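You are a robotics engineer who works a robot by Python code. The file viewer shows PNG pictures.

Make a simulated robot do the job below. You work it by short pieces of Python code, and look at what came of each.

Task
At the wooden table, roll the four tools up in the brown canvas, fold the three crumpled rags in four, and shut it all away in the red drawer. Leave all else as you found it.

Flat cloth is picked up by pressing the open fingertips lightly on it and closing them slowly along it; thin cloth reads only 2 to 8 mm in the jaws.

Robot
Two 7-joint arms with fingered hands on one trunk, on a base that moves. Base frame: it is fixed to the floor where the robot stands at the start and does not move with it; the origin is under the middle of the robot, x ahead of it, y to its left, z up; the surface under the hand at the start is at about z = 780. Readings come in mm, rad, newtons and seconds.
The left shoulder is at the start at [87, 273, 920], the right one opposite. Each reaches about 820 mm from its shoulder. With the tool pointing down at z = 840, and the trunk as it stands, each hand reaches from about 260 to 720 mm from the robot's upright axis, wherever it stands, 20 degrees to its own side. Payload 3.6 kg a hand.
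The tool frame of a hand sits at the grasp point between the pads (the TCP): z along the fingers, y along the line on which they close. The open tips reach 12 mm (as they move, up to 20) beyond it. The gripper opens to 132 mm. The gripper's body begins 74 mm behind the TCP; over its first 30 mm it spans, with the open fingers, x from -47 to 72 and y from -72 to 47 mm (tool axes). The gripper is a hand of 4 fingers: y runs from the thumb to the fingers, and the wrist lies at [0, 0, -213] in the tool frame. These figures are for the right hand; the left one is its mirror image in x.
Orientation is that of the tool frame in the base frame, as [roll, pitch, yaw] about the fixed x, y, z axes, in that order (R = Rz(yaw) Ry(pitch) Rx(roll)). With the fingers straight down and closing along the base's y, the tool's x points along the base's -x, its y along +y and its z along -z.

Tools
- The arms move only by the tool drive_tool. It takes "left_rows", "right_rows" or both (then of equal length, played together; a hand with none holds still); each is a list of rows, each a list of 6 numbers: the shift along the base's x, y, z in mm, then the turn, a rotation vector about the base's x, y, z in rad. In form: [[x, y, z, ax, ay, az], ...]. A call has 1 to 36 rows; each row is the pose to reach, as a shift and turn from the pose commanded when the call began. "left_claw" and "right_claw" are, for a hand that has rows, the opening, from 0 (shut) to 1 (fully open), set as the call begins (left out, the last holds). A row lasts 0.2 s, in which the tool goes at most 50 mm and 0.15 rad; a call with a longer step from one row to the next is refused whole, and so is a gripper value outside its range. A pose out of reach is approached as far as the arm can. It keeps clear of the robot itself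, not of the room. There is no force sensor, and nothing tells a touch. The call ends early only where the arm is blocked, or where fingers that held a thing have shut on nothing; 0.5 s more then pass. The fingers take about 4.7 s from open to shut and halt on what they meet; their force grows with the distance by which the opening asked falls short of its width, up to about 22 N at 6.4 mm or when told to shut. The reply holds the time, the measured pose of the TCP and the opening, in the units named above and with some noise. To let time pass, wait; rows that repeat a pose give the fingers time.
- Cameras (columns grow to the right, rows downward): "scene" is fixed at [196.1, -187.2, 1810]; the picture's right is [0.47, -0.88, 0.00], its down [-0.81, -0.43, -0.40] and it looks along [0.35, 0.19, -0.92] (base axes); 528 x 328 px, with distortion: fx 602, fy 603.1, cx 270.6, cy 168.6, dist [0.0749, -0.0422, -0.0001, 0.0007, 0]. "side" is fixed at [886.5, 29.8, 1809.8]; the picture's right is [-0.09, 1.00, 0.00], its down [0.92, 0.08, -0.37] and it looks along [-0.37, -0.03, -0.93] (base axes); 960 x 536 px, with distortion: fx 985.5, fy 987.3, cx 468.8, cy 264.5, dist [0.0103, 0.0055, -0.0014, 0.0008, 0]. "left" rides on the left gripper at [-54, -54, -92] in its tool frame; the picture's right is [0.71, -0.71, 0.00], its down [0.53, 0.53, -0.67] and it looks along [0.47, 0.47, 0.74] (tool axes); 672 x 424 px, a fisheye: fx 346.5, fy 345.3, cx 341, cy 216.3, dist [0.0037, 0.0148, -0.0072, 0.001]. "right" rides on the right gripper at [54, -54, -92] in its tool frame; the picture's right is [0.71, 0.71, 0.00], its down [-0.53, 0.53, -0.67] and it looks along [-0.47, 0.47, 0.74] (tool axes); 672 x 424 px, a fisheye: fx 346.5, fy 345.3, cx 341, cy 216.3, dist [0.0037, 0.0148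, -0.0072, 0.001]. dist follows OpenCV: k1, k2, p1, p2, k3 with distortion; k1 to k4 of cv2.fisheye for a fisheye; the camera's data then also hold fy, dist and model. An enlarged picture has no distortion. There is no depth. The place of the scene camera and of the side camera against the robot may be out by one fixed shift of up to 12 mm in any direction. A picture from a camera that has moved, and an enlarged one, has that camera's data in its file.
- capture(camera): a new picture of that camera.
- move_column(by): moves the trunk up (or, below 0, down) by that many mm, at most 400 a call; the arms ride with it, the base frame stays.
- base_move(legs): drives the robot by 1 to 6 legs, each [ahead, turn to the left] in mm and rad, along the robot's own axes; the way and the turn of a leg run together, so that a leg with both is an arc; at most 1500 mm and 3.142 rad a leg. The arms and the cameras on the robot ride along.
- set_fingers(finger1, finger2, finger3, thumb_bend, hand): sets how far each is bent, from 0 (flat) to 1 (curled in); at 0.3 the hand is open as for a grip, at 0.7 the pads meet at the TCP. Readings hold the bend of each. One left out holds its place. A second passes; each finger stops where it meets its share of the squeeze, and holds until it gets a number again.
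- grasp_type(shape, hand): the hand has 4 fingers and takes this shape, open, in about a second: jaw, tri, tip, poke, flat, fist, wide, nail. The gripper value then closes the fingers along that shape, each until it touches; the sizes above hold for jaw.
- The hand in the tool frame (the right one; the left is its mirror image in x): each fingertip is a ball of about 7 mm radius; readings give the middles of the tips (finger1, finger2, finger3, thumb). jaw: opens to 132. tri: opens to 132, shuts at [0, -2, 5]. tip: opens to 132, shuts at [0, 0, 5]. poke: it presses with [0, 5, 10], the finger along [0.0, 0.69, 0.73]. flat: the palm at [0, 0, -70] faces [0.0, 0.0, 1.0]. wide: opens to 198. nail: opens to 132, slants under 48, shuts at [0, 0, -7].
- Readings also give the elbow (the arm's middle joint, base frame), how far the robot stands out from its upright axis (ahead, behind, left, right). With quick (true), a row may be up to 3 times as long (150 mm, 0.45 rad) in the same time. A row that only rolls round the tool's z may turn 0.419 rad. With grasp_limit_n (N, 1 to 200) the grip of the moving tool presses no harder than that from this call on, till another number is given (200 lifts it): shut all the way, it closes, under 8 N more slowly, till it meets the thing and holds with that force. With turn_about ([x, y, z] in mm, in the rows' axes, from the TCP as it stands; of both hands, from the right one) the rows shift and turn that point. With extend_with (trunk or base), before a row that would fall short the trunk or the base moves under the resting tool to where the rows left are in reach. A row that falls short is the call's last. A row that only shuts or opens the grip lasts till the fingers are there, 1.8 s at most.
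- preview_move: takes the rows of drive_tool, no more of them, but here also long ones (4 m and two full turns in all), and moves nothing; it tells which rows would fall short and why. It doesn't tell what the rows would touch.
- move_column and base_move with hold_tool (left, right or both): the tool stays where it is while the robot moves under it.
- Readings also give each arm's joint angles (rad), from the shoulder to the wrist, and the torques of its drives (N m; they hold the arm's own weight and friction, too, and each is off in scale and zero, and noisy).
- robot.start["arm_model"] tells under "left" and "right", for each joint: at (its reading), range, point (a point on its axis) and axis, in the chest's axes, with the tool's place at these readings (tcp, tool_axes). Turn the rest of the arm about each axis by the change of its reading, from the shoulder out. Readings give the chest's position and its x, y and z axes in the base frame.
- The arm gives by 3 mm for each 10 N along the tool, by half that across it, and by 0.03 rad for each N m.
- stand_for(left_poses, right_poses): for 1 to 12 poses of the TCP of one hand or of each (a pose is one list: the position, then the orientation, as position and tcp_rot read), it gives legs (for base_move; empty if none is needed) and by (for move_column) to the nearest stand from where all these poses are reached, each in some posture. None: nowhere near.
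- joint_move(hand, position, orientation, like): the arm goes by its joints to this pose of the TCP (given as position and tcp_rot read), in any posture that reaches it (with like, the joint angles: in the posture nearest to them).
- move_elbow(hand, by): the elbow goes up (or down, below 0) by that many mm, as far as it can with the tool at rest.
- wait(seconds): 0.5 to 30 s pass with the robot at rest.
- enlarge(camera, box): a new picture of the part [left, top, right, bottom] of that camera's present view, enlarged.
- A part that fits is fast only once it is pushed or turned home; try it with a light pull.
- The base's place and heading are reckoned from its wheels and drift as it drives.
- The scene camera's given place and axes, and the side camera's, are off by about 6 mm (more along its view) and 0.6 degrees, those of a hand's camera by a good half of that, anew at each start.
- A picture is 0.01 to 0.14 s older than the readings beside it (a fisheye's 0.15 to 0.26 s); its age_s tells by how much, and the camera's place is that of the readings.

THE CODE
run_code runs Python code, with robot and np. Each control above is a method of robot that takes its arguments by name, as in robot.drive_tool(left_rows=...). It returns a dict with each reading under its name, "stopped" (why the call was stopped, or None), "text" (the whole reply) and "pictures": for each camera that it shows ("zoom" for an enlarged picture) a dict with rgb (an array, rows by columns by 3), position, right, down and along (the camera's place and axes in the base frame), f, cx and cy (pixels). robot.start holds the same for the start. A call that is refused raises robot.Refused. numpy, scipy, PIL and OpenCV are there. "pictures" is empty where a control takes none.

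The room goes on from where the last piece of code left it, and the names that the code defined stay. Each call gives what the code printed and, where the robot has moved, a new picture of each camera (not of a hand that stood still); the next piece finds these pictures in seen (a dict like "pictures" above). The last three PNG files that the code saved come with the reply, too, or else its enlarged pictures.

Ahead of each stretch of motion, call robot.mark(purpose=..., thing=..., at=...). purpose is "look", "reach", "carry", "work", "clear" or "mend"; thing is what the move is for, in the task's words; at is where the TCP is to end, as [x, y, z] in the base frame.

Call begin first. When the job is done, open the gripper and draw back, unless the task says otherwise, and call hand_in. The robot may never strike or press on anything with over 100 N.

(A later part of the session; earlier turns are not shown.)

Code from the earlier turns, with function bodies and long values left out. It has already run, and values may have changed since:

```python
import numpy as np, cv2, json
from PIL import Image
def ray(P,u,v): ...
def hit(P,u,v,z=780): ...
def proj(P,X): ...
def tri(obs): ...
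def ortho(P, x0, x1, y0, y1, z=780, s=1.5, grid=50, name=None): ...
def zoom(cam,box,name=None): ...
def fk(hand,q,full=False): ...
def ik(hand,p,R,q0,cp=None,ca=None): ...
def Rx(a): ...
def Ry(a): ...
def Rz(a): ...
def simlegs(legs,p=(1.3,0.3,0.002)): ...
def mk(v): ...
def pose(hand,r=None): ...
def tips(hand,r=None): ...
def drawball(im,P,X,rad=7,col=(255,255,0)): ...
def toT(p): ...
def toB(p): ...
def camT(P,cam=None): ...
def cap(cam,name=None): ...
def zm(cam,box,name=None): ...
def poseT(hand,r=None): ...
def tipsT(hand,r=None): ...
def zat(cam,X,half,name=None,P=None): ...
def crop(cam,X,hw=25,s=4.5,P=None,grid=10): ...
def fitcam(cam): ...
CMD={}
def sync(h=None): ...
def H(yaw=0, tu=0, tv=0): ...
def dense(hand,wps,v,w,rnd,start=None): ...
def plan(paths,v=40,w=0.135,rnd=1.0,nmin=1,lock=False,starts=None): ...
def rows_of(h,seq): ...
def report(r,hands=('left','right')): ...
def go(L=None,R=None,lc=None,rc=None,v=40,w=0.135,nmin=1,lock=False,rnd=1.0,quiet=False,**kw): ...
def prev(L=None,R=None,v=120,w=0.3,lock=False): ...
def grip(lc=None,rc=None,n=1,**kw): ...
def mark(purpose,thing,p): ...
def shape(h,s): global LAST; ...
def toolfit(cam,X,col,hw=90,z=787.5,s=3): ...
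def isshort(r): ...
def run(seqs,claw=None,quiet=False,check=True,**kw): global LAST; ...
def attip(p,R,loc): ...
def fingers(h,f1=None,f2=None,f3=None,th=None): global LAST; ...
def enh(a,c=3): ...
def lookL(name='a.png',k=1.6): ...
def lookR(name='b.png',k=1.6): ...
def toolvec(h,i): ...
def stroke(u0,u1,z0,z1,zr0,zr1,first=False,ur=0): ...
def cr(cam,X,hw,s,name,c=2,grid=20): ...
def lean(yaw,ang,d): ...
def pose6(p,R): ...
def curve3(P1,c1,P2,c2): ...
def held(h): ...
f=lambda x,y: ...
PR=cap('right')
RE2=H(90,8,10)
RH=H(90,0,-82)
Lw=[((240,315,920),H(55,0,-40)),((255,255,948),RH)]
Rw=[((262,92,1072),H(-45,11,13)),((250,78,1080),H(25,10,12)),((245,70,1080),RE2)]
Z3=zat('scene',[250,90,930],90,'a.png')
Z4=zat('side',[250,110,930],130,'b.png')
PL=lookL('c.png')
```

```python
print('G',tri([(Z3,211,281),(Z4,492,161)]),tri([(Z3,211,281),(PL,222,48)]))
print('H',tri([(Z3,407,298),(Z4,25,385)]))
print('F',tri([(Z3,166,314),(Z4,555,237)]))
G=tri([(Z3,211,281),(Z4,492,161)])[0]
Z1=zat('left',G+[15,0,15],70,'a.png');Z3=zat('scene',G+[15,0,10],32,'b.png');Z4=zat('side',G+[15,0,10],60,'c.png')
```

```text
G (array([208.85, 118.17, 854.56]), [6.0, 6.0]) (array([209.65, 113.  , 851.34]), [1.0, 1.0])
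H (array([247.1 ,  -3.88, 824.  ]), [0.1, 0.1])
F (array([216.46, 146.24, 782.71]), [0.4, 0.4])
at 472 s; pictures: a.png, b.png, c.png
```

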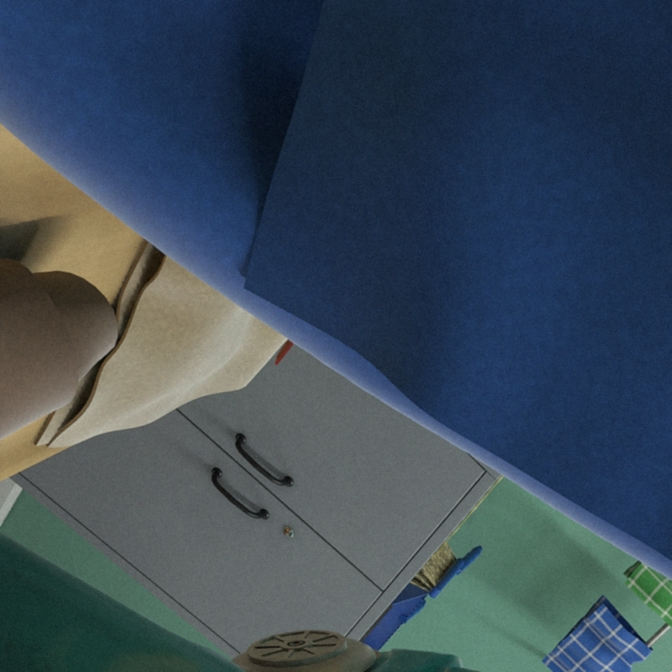

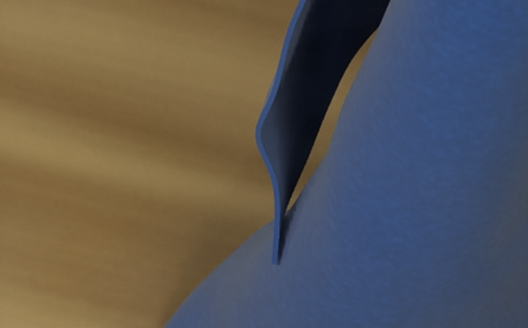

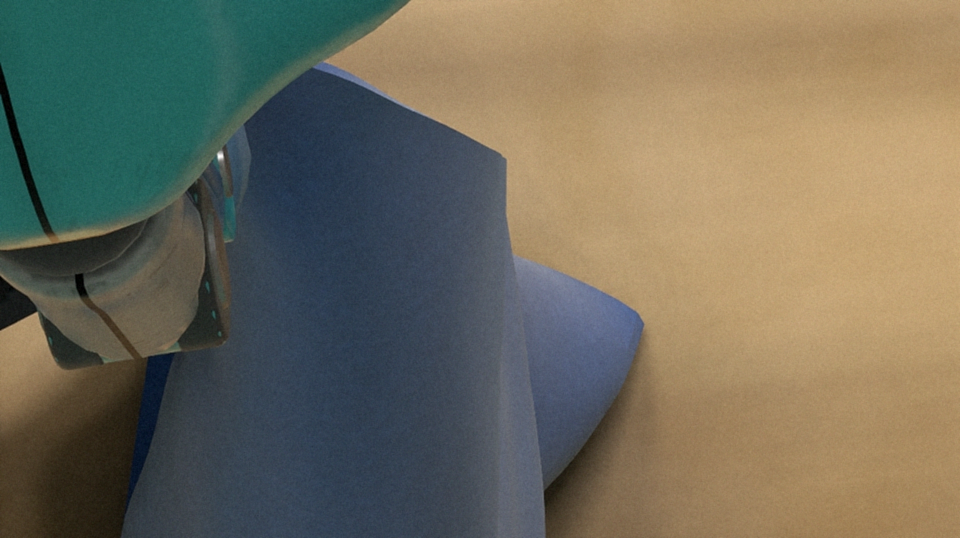

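```python
mark('reach','blue rag',[240,170,893])
RE3=H(0,12,14);RH2=Rz(15)@H(90,0,-84)
go(L=[((238,175,895),RH2)],R=[((236,58,1105),H(55,10,12)),((225,45,1114),RE3)],w=0.1)
LAST=robot.wait(seconds=2.5)
print(held('right'),tipsT('left'))
Z3=zat('scene',[255,90,900],60,'a.png');Z4=zat('side',[255,100,890],100,'b.png');PL=lookL('c.png')
```

```text
left t=476.2 pos [237.8 175.8 894.2] err [-0.2  0.8 -0.8] rot err [ 0.2  0.3 -0.1] gap 34.2 tip q [1.871, 1.33, -1.695, 1.826, 0.415, 0.651, -0.314]
right t=476.2 pos [ 224.7   45.1 1113.7] err [-0.3  0.1 -0.3] rot err [ 0.1  0.2 -0.1] gap 0.0 tip q [2.618, 0.607, -1.456, 0.862, 2.187, -1.78, -0.45]
8.7 [[232.89 194.72 800.37]
 [215.52 164.93 893.74]
 [237.56 175.93 990.7 ]
 [262.38 177.05 894.06]]
at 479 s; pictures: scene, right, left, side, a.png, b.png, c.png
```

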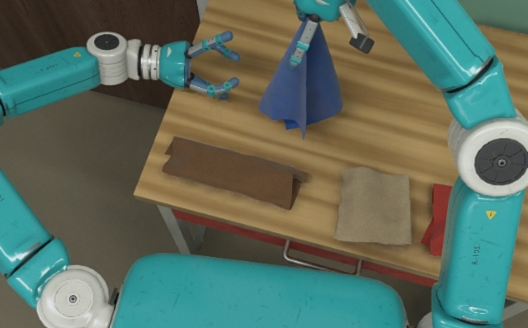

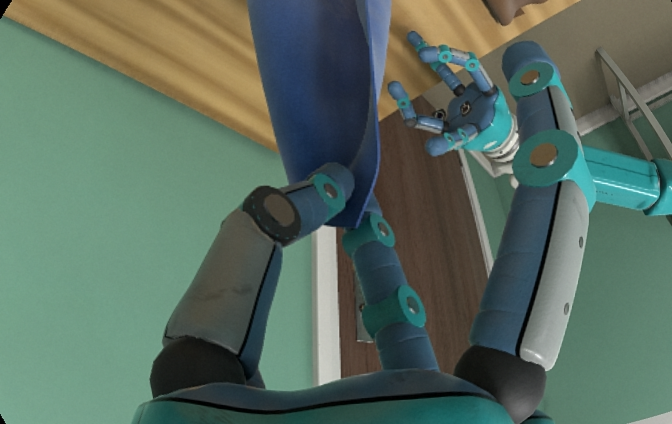

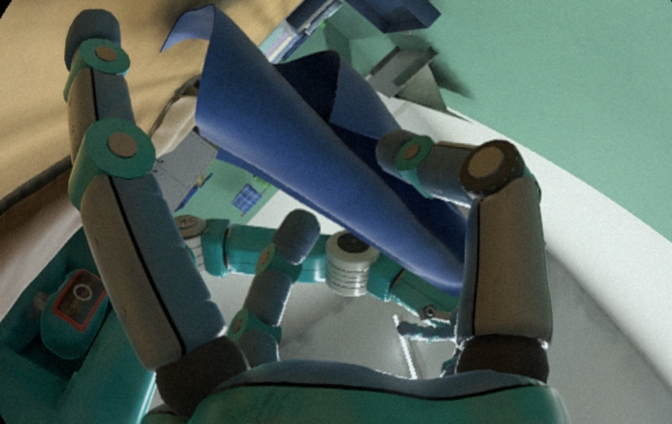

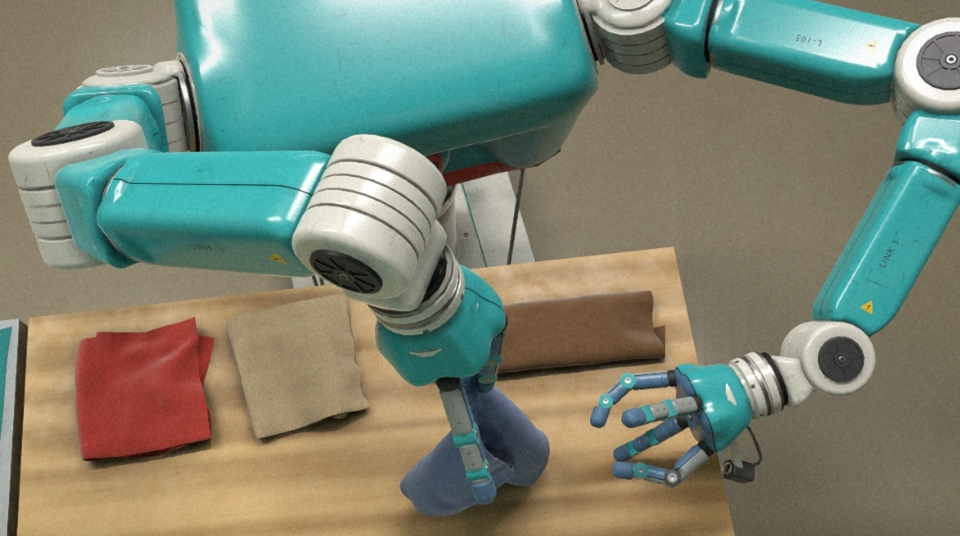

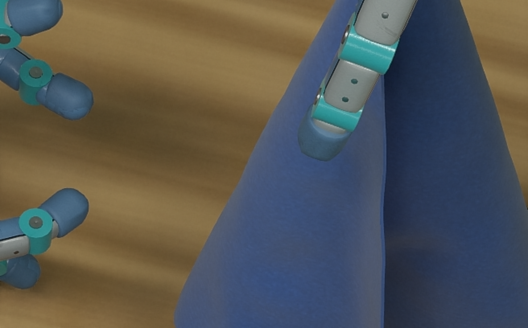

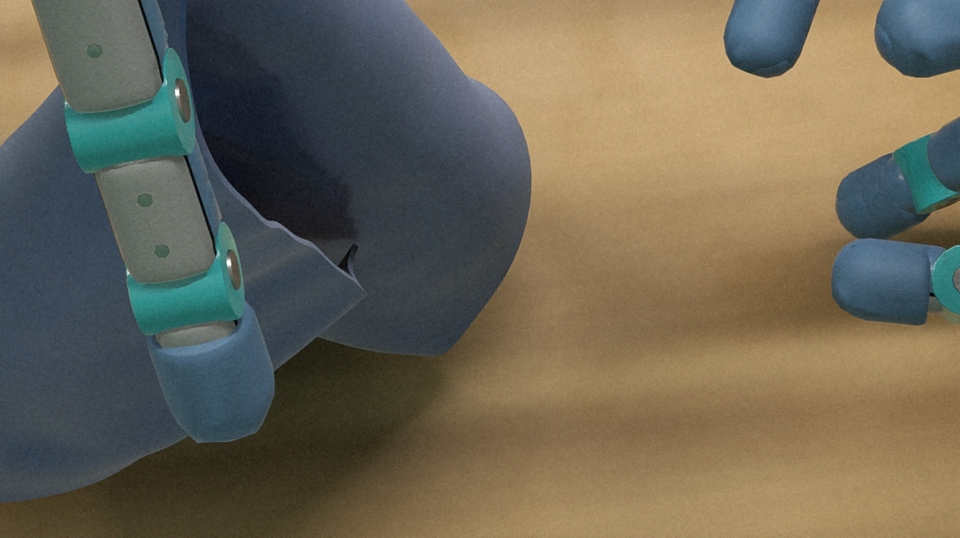

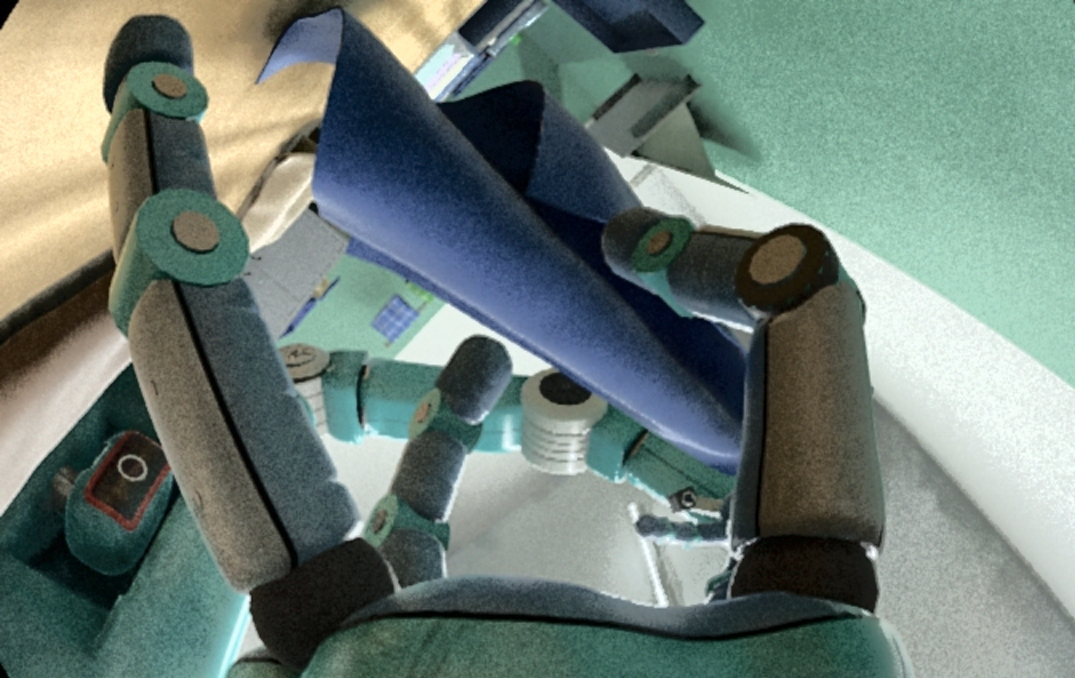

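```python
print('G',tri([(Z4,365,293),(PL,329,122)]))
Z3=zat('scene',[190,35,870],50,'a.png');Z1=zm('left',[150,90,290,230],'b.png');PR=cap('right');Z2=zm('right',[230,0,420,190],'c.png')
```

```text
G (array([251.71,  77.86, 889.96]), [4.7, 4.7])
at 479 s; pictures: a.png, b.png, c.png
```

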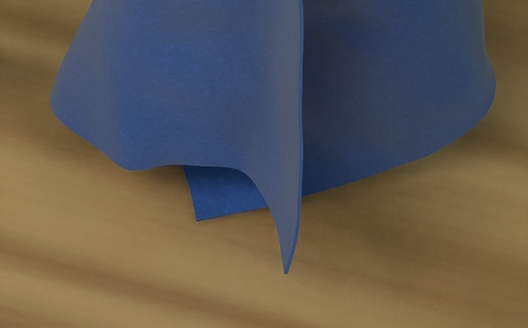

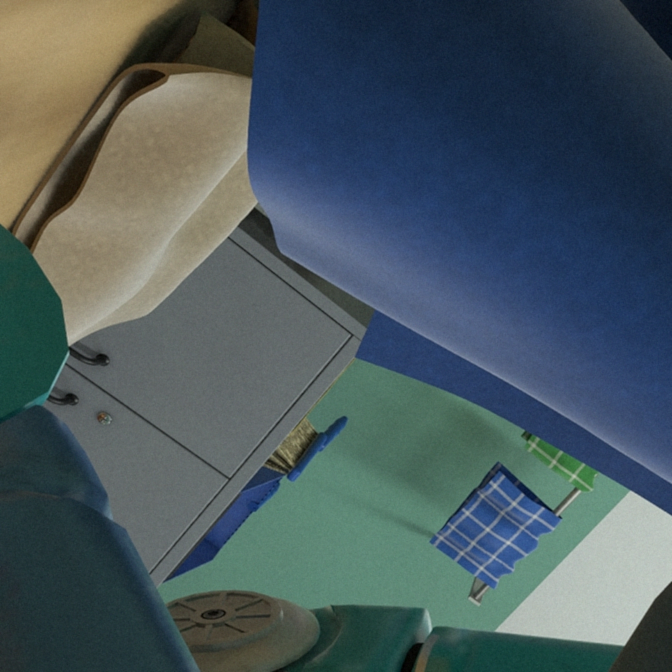

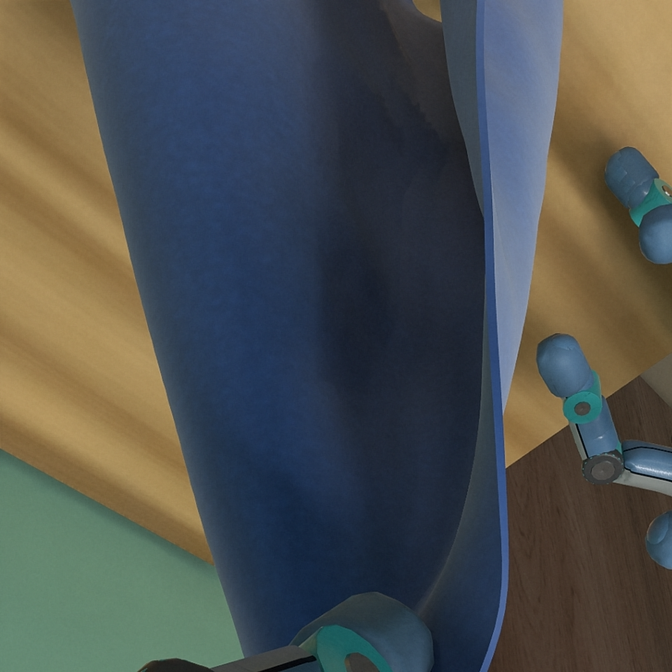

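```python
print('H',tri([(Z3,286,273),(Z1,356,356)]))
curve3(Z1,[(420,375),(480,395),(560,440),(660,505)],Z3,[(286,273),(297,240),(302,180),(302,100),(302,0)])
curve3(Z1,[(365,335),(374,313)],Z3,[(286,273),(278,235),(268,200),(250,175),(220,166)])
print('F',hit(Z3,197,221,790))
```

```text
H (array([160.22,  20.36, 855.45]), [0.9, 0.9])
(420, 375) [163.92  18.96 866.25] 0.02 [292.99 252.02]
(480, 395) [168.69  19.04 877.25] 0.08 [298.36 223.71]
(560, 440) [172.15  19.88 894.59] 0.06 [301.23 189.28]
(660, 505) [175.71  21.9  918.37] 0.02 [302.   142.33]
(365, 335) [164.24  21.27 853.84] 0.04 [284.58 266.25]
(374, 313) [169.75  23.63 852.48] 0.01 [281.59 252.06]
F [204.8   60.52 790.  ]
at 479 s; pictures: none, as the robot has not moved
```

```python
mark('reach','blue rag',[185,165,890])
RE4=H(-90,12,14);RH3=Rz(17)@H(90,0,-84)
go(L=[((186,168,890),RH3)],R=[((225,45,1132),H(-30,12,14)),((225,45,1138),RE4)],w=0.09)
LAST=robot.wait(seconds=3)
print(held('right'),tipsT('left'))
Z3=zat('scene',[205,105,885],45,'a.png');Z4=zat('side',[205,105,885],80,'b.png');PL=lookL('c.png')
```

```text
left t=482.9 pos [186.6 169.7 888.9] err [ 0.6  1.7 -1.1] rot err [-0.1 -0.1  0.3] gap 34.2 tip q [1.827, 1.464, -1.651, 2.087, 0.494, 0.489, -0.428]
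right t=482.9 pos [ 224.3   46.  1137.9] err [-0.7  1.  -0.1] rot err [-0.2 -0.1 -0. ] gap 0.0 tip q [2.712, 0.524, -1.644, 0.658, 2.334, -1.819, 0.991]
8.7 [[181.44 187.66 794.94]
 [164.72 157.66 888.36]
 [185.63 170.08 985.39]
 [211.03 171.74 888.91]]
at 487 s; pictures: scene, right, left, side, a.png, b.png, c.png
```

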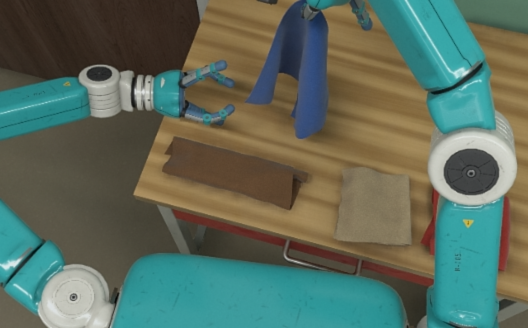

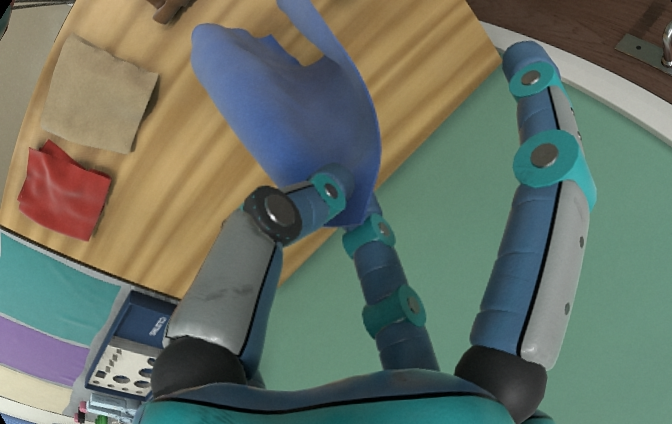

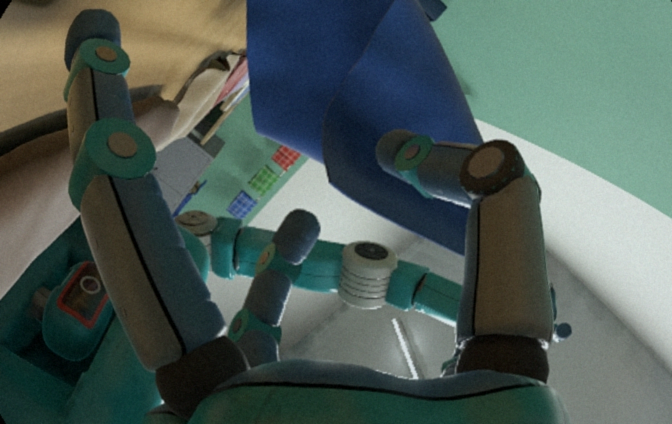

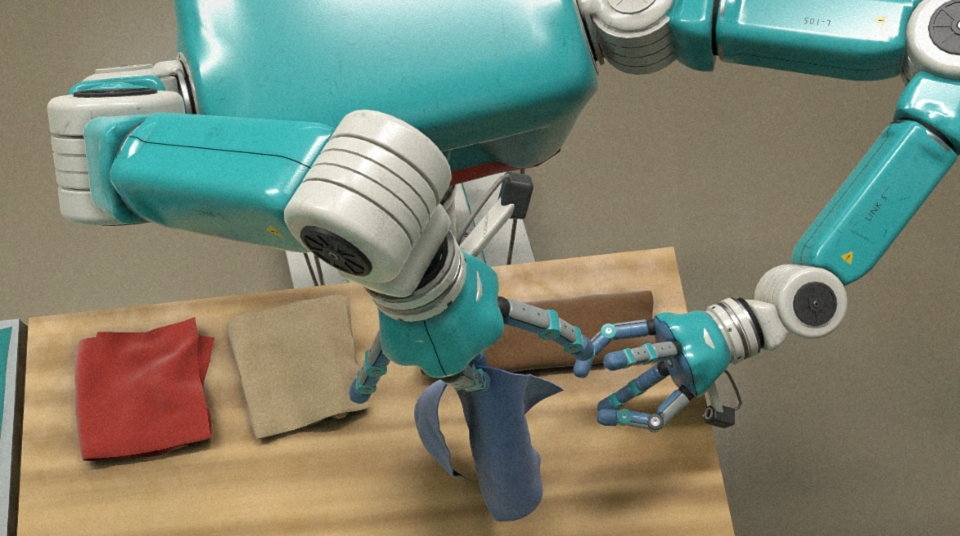

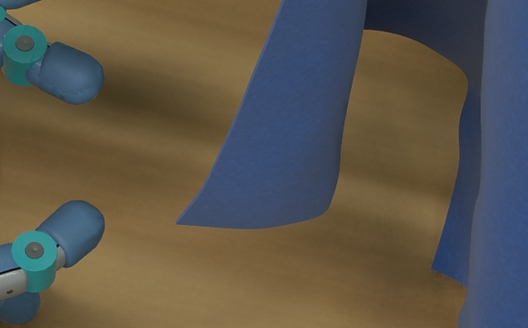

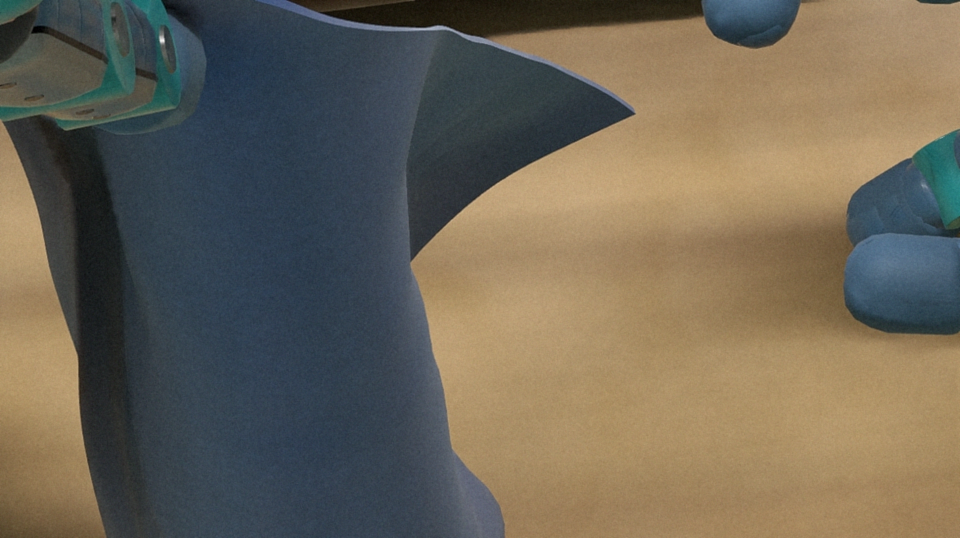

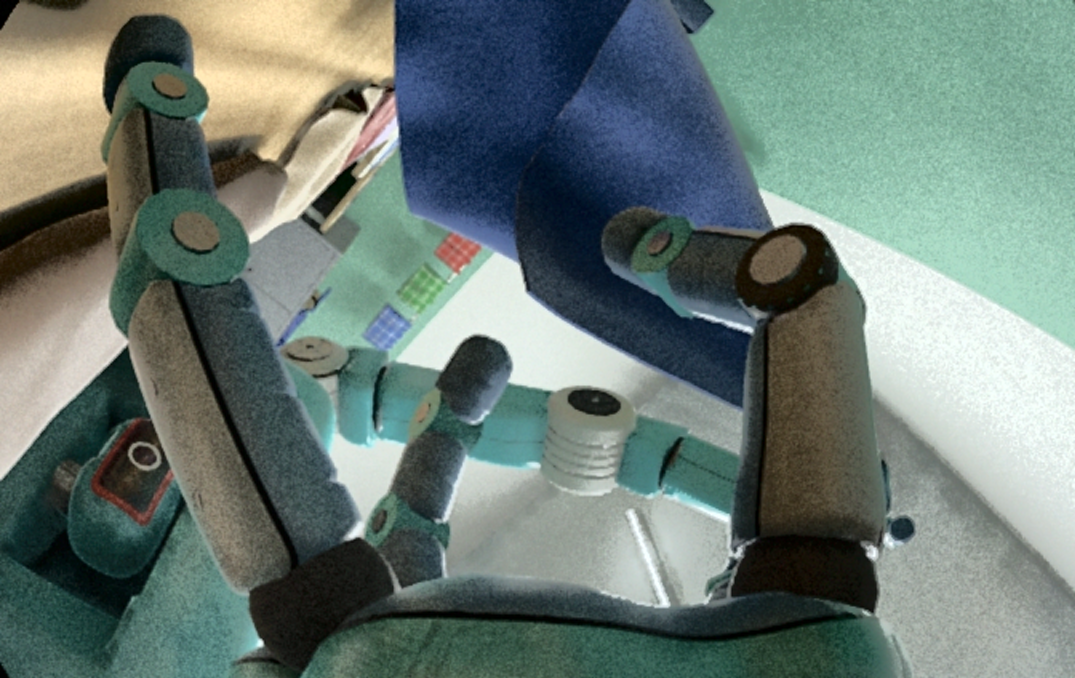

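```python
print('H',tri([(Z3,177,224),(Z4,634,113)]),tri([(Z3,177,224),(PL,329,181)]),tri([(Z4,634,113),(PL,329,181)]))
print('up');curve3(Z3,[(195,197),(215,160),(240,100),(280,5)],Z4,[(634,113),(600,85),(560,66),(490,40),(440,27),(380,28),(300,10)])
print('low');curve3(Z3,[(210,227),(250,229),(290,223)],Z4,[(634,113),(580,140),(520,168),(470,205),(412,260)])
ims=[]
for i in range(4):
    LAST=robot.wait(seconds=0.5);Z=zat('side',[185,120,885],40);ims.append(cv2.resize(Z['rgb'],(480,269)))
Image.fromarray(np.vstack([np.hstack(ims[:2]),np.hstack(ims[2:])])).save('a.png')
```

```text
H (array([181.47, 129.58, 880.  ]), [2.9, 2.9]) (array([178.49, 124.26, 894.11]), [3.9, 3.9]) (array([183.81, 130.96, 893.51]), [0.6, 0.6])
up
(195, 197) [178.56 119.45 904.37] 0.05 [562.08  66.99]
(215, 160) [181.55 113.91 923.05] 0.03 [538.63  58.06]
(240, 100) [186.7  107.48 950.24] 0.01 [513.43  48.7 ]
(280, 5) [194.58  97.84 990.49] 0.02 [472.56  35.46]
low
(210, 227) [185.45 117.84 875.73] 0.04 [545.38 156.15]
(250, 229) [190.09 106.87 871.86] 0.0 [479.56 197.93]
(290, 223) [197.05  96.48 868.56] 0.01 [419.84 252.57]
at 491 s; pictures: scene, side, a.png
```

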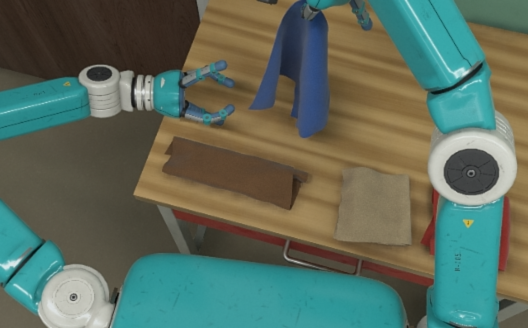

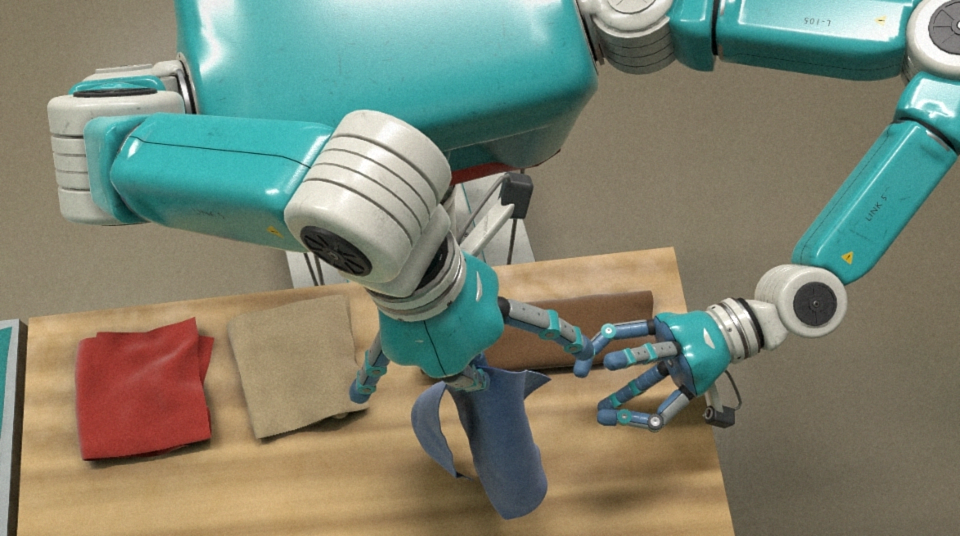

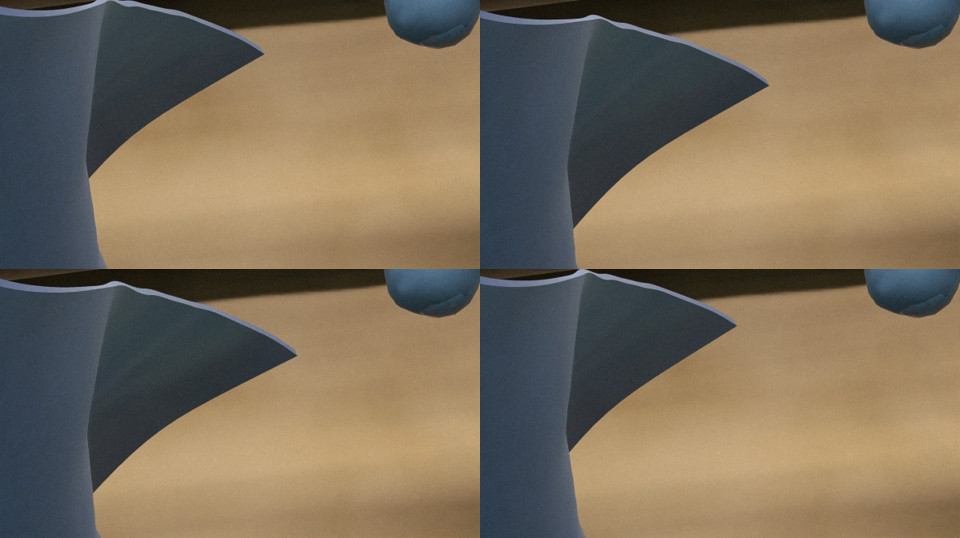

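```python
LAST=robot.wait(seconds=6)
Z4=zat('side',[185,120,885],40,'b.png');Z3=zat('scene',[185,120,885],25,'a.png');Z1=zm('left',[290,130,380,220],'c.png')
```

```text
at 497 s; pictures: scene, side, b.png, a.png, c.png
```

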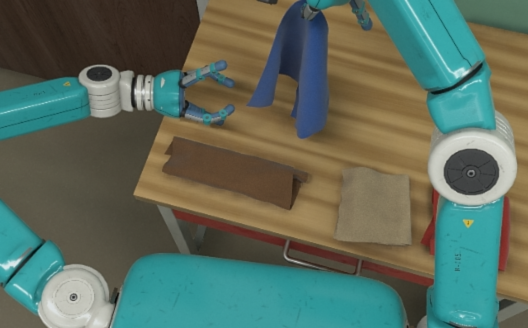

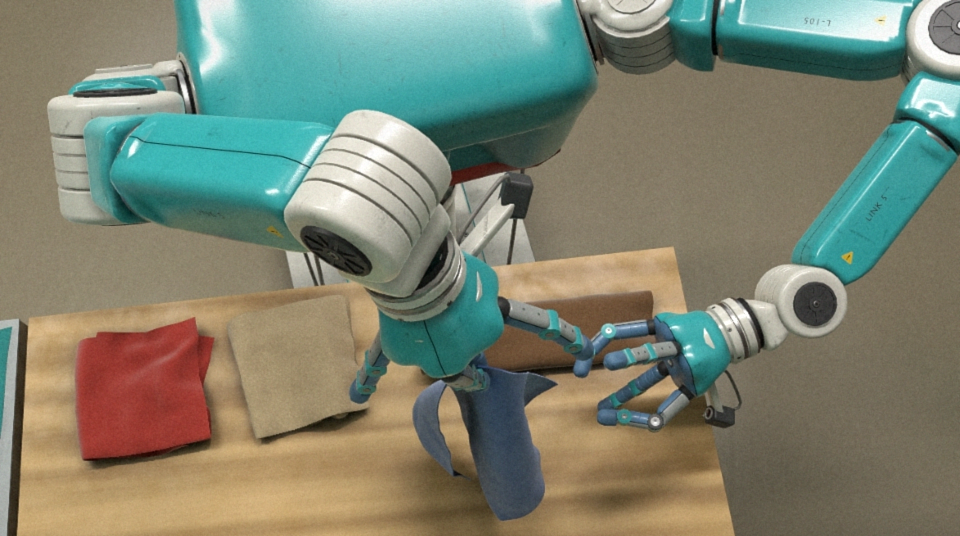

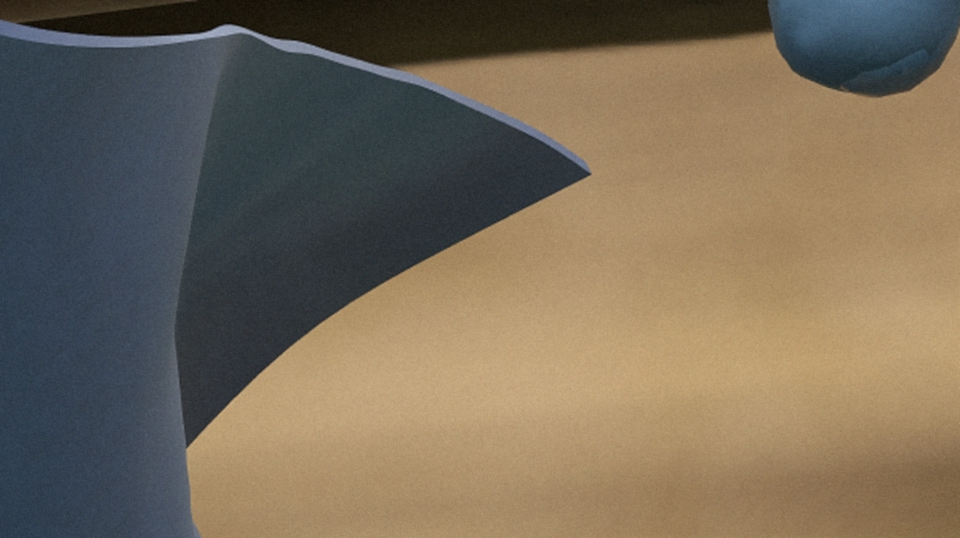

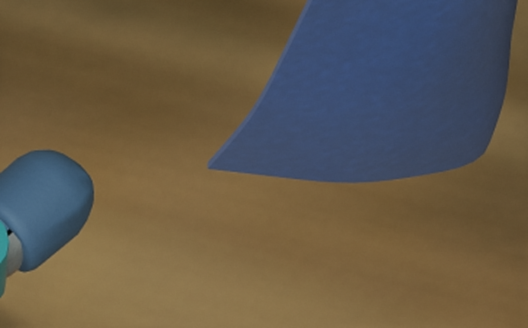

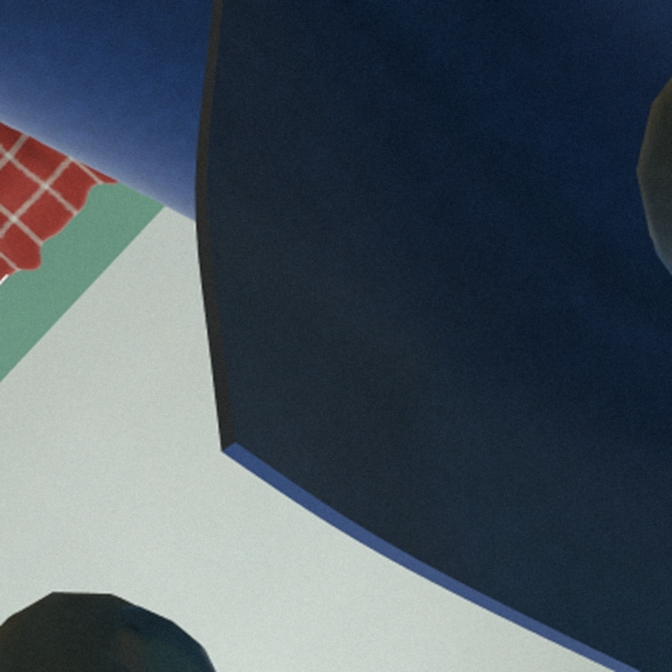

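```python
Hc,e=tri([(Z3,209,168),(Z4,591,174),(Z1,224,448)]);print(Hc,e,tri([(Z3,209,168),(Z1,224,448)]),tri([(Z4,591,174),(Z1,224,448)]))
assert max(e)<4 and abs(Hc[2]-887)<9
tgt=Hc+[4,-16,4]
mark('reach','blue rag',tgt)
go(L=[attip(tgt+[-5,22,0],RH3,[0,0,5])+(12,),attip(tgt,RH3,[0,0,5])+(8,)],quiet=True)
print(tipsT('left'))
zm('left',[270,110,430,270],'a.png');zat('scene',tgt,25,'b.png');zat('side',tgt,45,'c.png')
```

```text
[178.26 128.21 893.45] [0.5, 1.6, 1.6] (array([176.95, 127.41, 894.6 ]), [0.5, 0.5]) (array([178.32, 128.7 , 893.39]), [1.6, 1.6])
[[175.76 135.98 803.3 ]
 [158.96 106.15 896.77]
 [179.8  118.75 993.79]
 [205.27 120.23 897.33]]
at 498 s; pictures: scene, left, side, a.png, b.png, c.png
```

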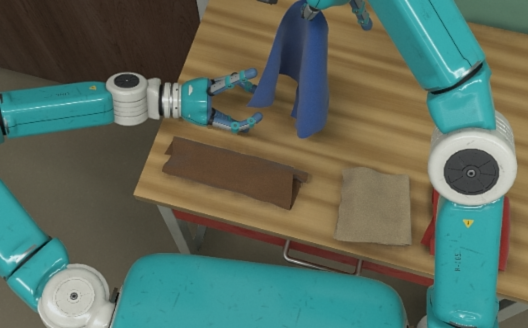

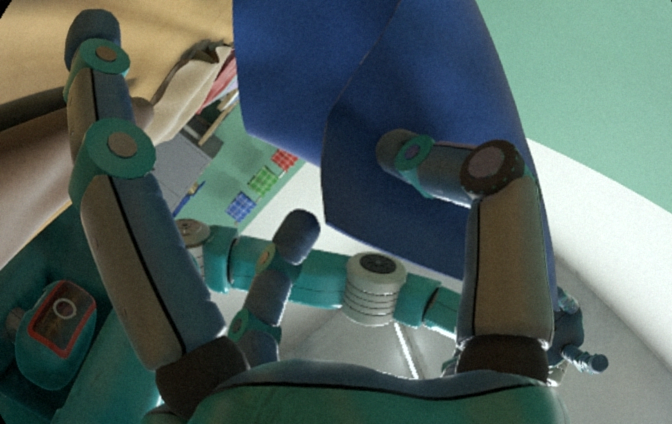

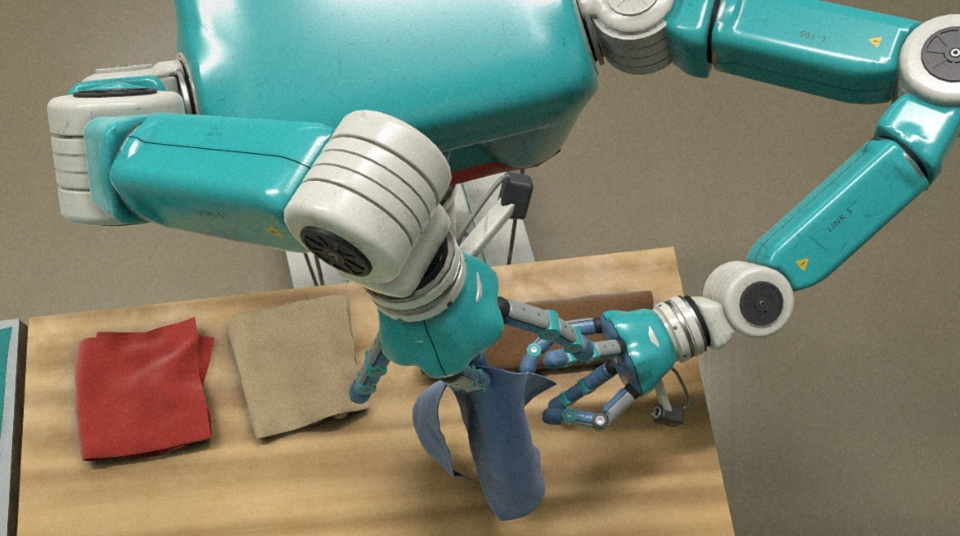

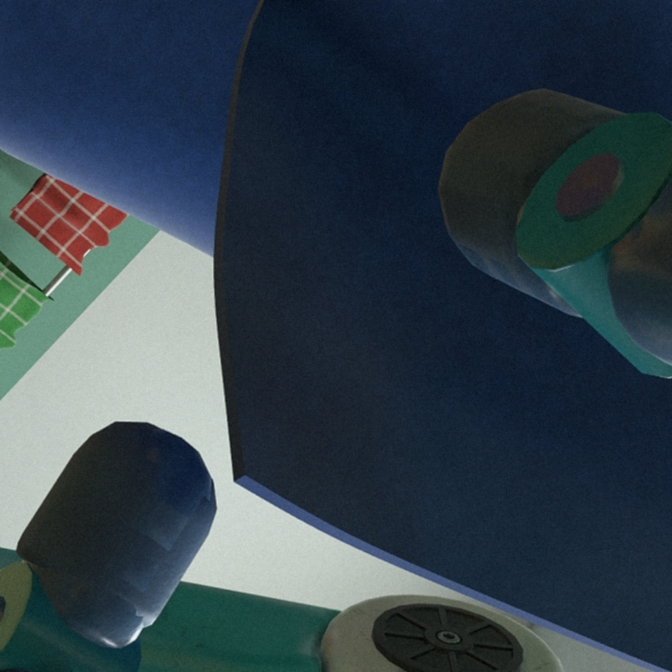

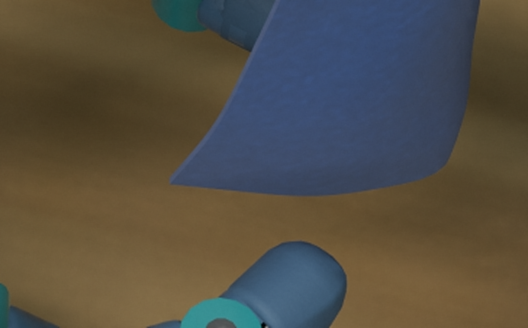

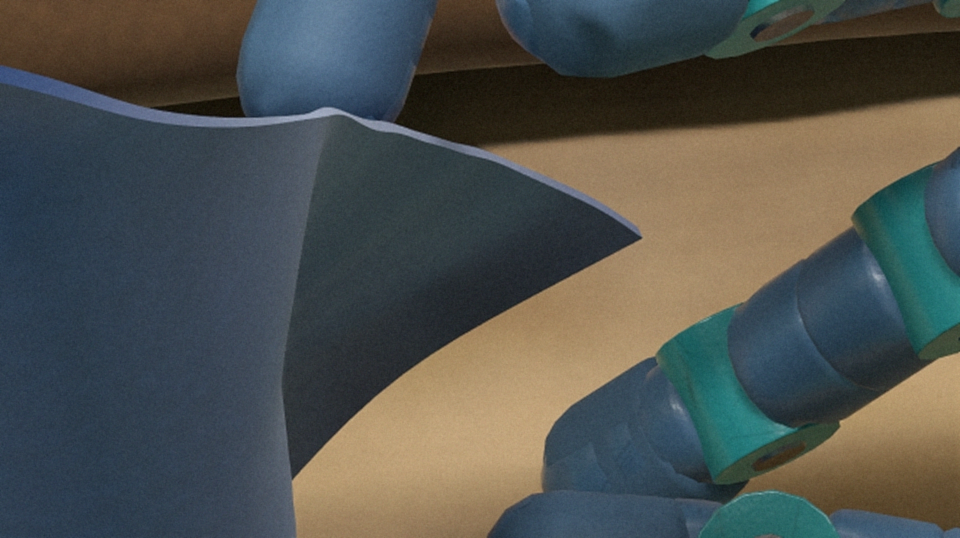

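```python
grip(lc=0)
print(tipsT('left'),held('left'),held('right'))
zm('left',[270,110,430,270],'a.png');zat('scene',tgt,25,'b.png')
RL2=H(92,0,-6);RR3=H(-80,0,5)
Lw=[((188,150,925),Rz(12)@H(90,0,-68)),((200,185,990),Rz(6)@H(90,0,-40)),((205,200,1060),RL2)]
Rw=[((222,35,1130),H(-88,11,13)),((214,8,1100),H(-84,6,9)),((205,-22,1062),RR3)]
print([np.linalg.norm(np.array(a[0])-np.array(b[0])).round() for a,b in zip(Lw,Rw)],np.linalg.norm(CMD['left'][0]-CMD['right'][0]))
prev(L=Lw,R=Rw,lock=True)
```

```text
left t=500.2 pos [180.7 118.  897.6] err [-0.1  1.1 -0.4] rot err [-0.2 -0.2  0.2] gap 0.0 tip q [1.799, 1.361, -1.541, 2.15, 0.574, 0.307, -0.475]
[[175.26 135.36 804.65]
 [175.43 110.26 897.19]
 [180.25 116.78 992.77]
 [188.21 114.3  897.33]] 13.4 8.7
[np.float64(237.0), np.float64(209.0), np.float64(222.0)] 254.45222751376383
5 rows: every row is in reach
at 500 s; pictures: scene, left, side, a.png, b.png
```

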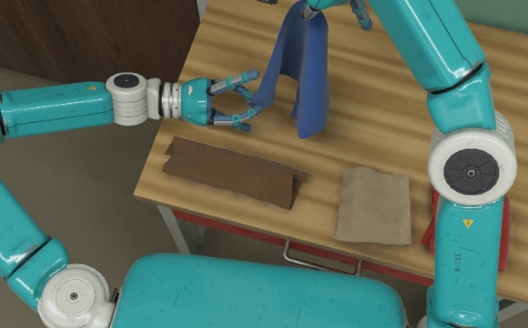

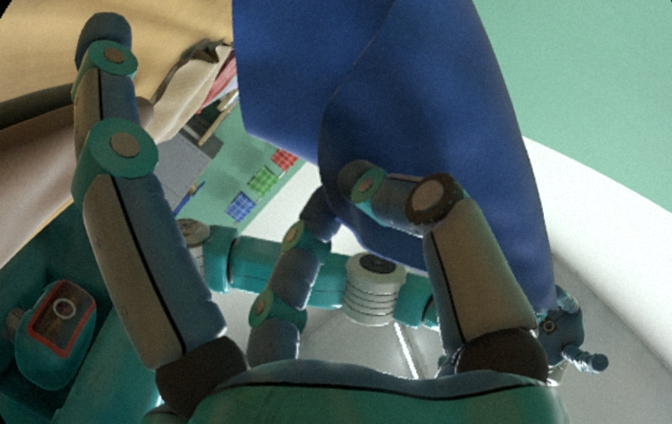

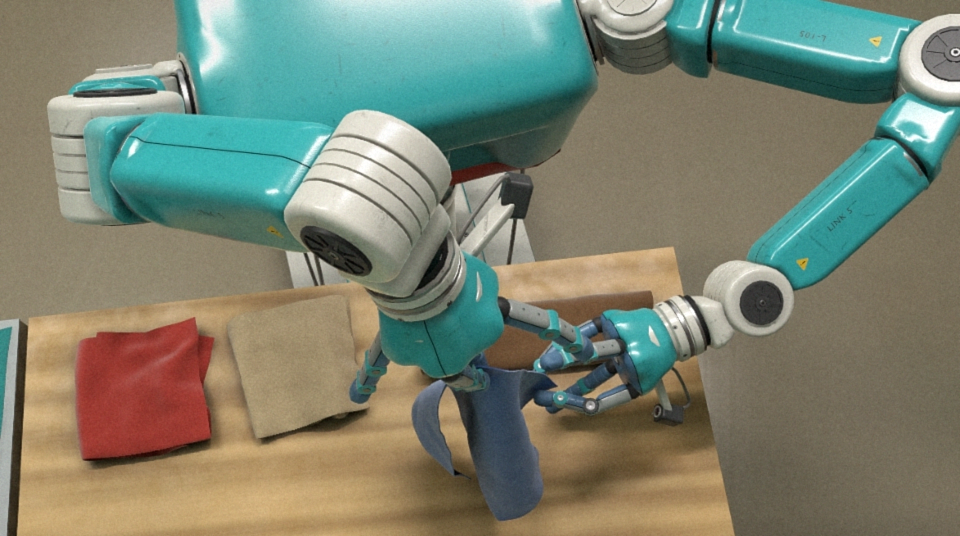

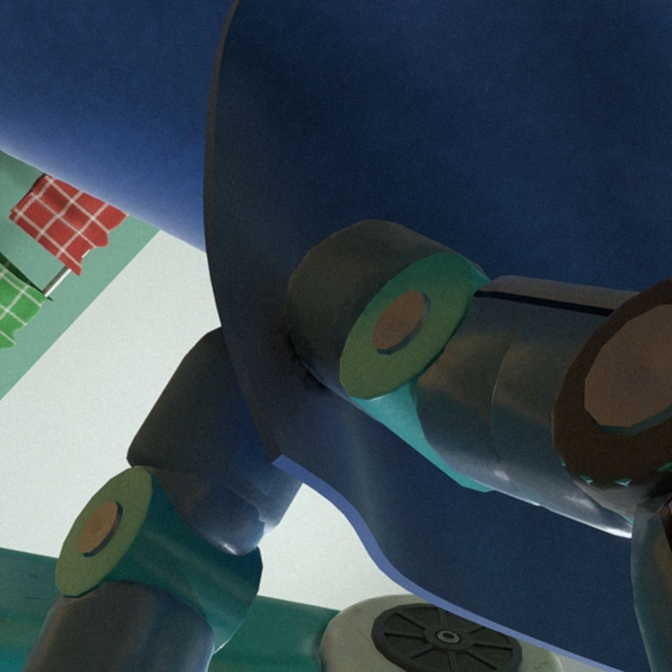

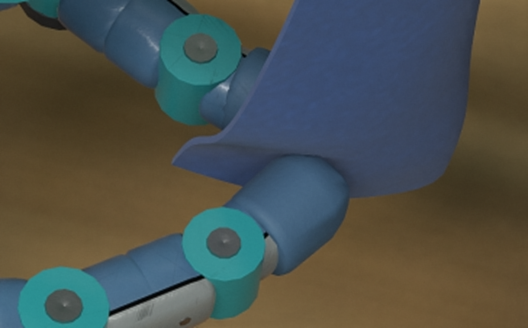

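```python
mark('work','blue rag',[205,205,1072])
Lw=[((188,152,925),Rz(12)@H(90,0,-68)),((198,195,992),Rz(6)@H(90,0,-42)),((205,205,1072),RL2)]
Rw=[((222,35,1132),H(-88,11,13)),((214,2,1108),H(-84,6,9)),((205,-28,1072),RR3)]
go(L=Lw,R=Rw,lock=True,v=25,w=0.11)
LAST=robot.wait(seconds=2)
print(held('left'),held('right'))
Z3=zat('scene',[215,88,935],120,'a.png');Z4=zat('side',[215,88,935],210,'b.png')
```

```text
left t=503.6 pos [ 204.6  206.2 1071.3] err [-0.4  1.2 -0.7] rot err [ 0.1  0.3 -0.2] gap 0.0 tip q [2.697, 0.761, -1.995, 0.937, -0.56, 1.859, 0.548]
right t=503.6 pos [ 204.3  -27.6 1072. ] err [-0.7  0.4 -0. ] rot err [ 0.1 -0.  -0.2] gap 0.0 tip q [2.613, 0.771, -1.613, 1.087, 2.384, -1.874, 0.944]
12.7 8.7
at 506 s; pictures: scene, right, left, side, a.png, b.png
```

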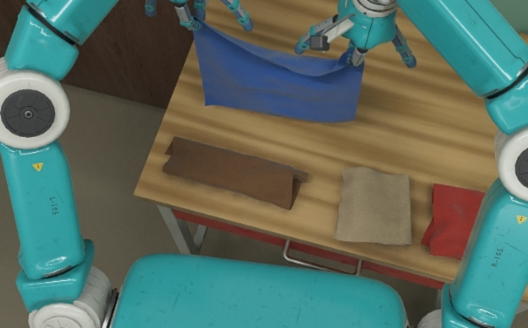

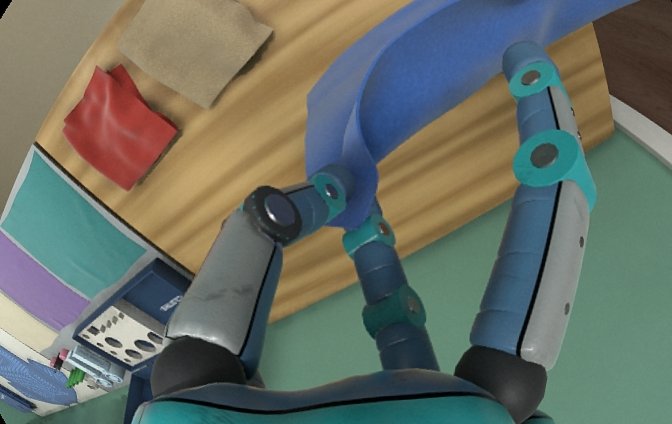

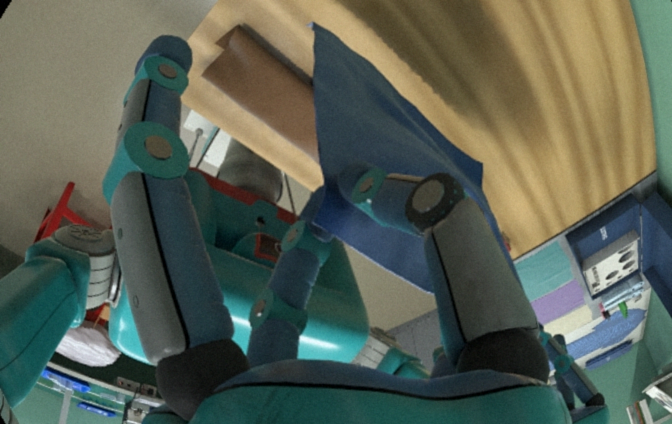

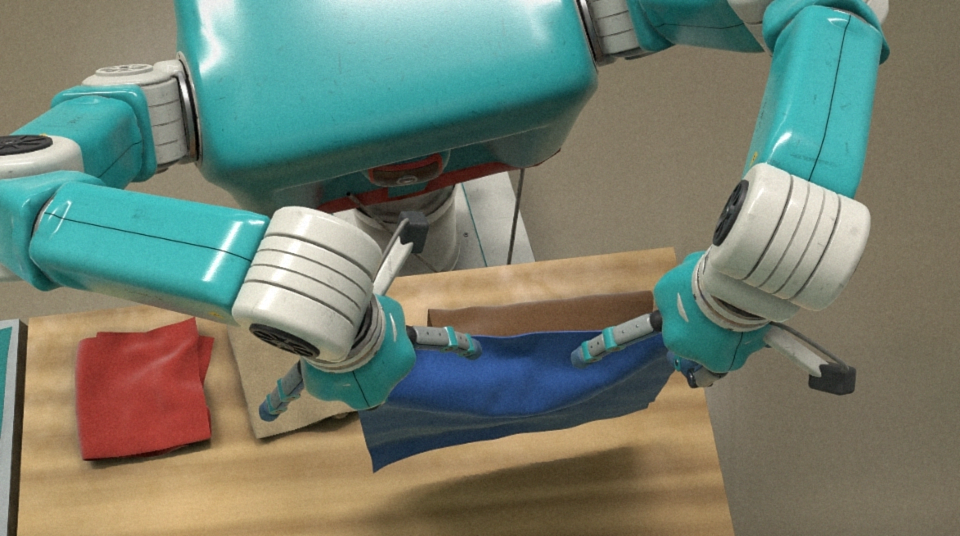

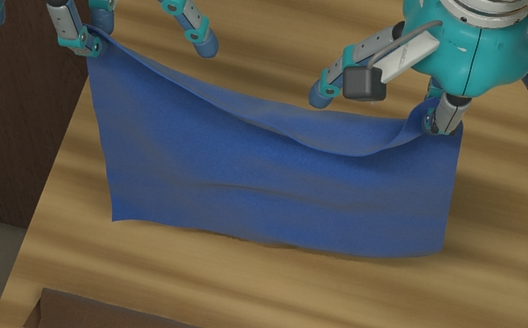

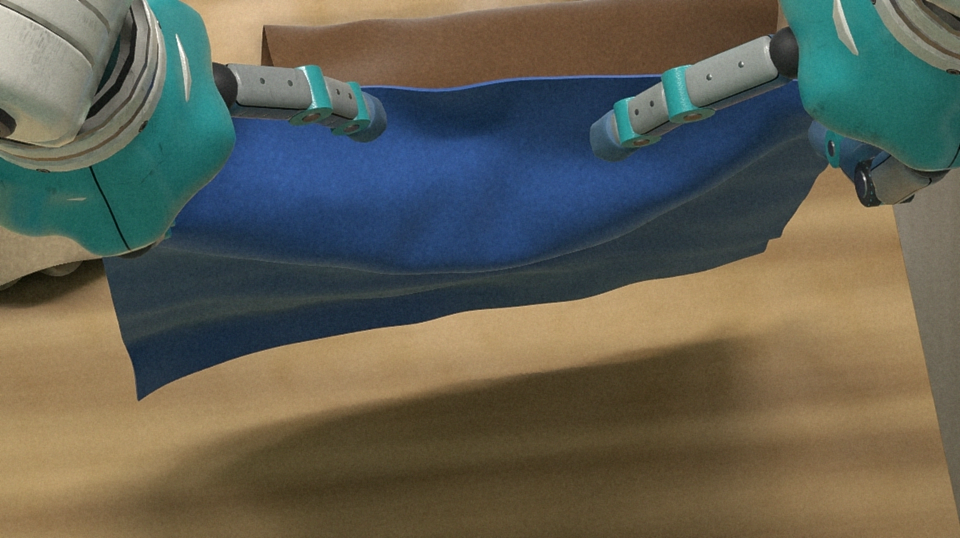

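```python
PL=cap('left')
A=tri([(Z3,112,221),(Z4,765,252)]);B=tri([(Z3,443,254),(Z4,138,401)]);print(A,B,np.linalg.norm(A[0]-B[0]))
print(tri([(Z3,112,221),(PL,312,23)]),tri([(Z3,443,254),(PL,482,163)]))
curve3(Z3,[(200,95),(260,122),(310,143),(360,155),(400,143)],Z4,[(720,72),(650,76),(500,80),(440,90),(380,88),(240,95)])
zm('right',[280,100,420,240],'a.png')
```

```text
(array([196.56, 218.6 , 821.3 ]), [3.8, 3.8]) (array([232.55, -57.22, 836.41]), [1.7, 1.7]) 278.57382075624315
(array([196.23, 213.35, 822.91]), [1.1, 1.1]) (array([234.64, -58.15, 829.93]), [1.7, 1.7])
(200, 95) [ 180.69  123.26 1059.95] 0.15 [587.14  77.68]
(260, 122) [ 176.39   80.89 1051.77] 0.08 [461.95  86.34]
(310, 143) [ 172.08   45.35 1047.84] 0.09 [358.34  89.08]
(360, 155) [ 170.65   11.08 1050.05] 0.14 [259.32  94.03]
(400, 143) [ 175.86   -4.08 1065.75] 8.68 [240.  95.]
at 506 s; pictures: a.png
```

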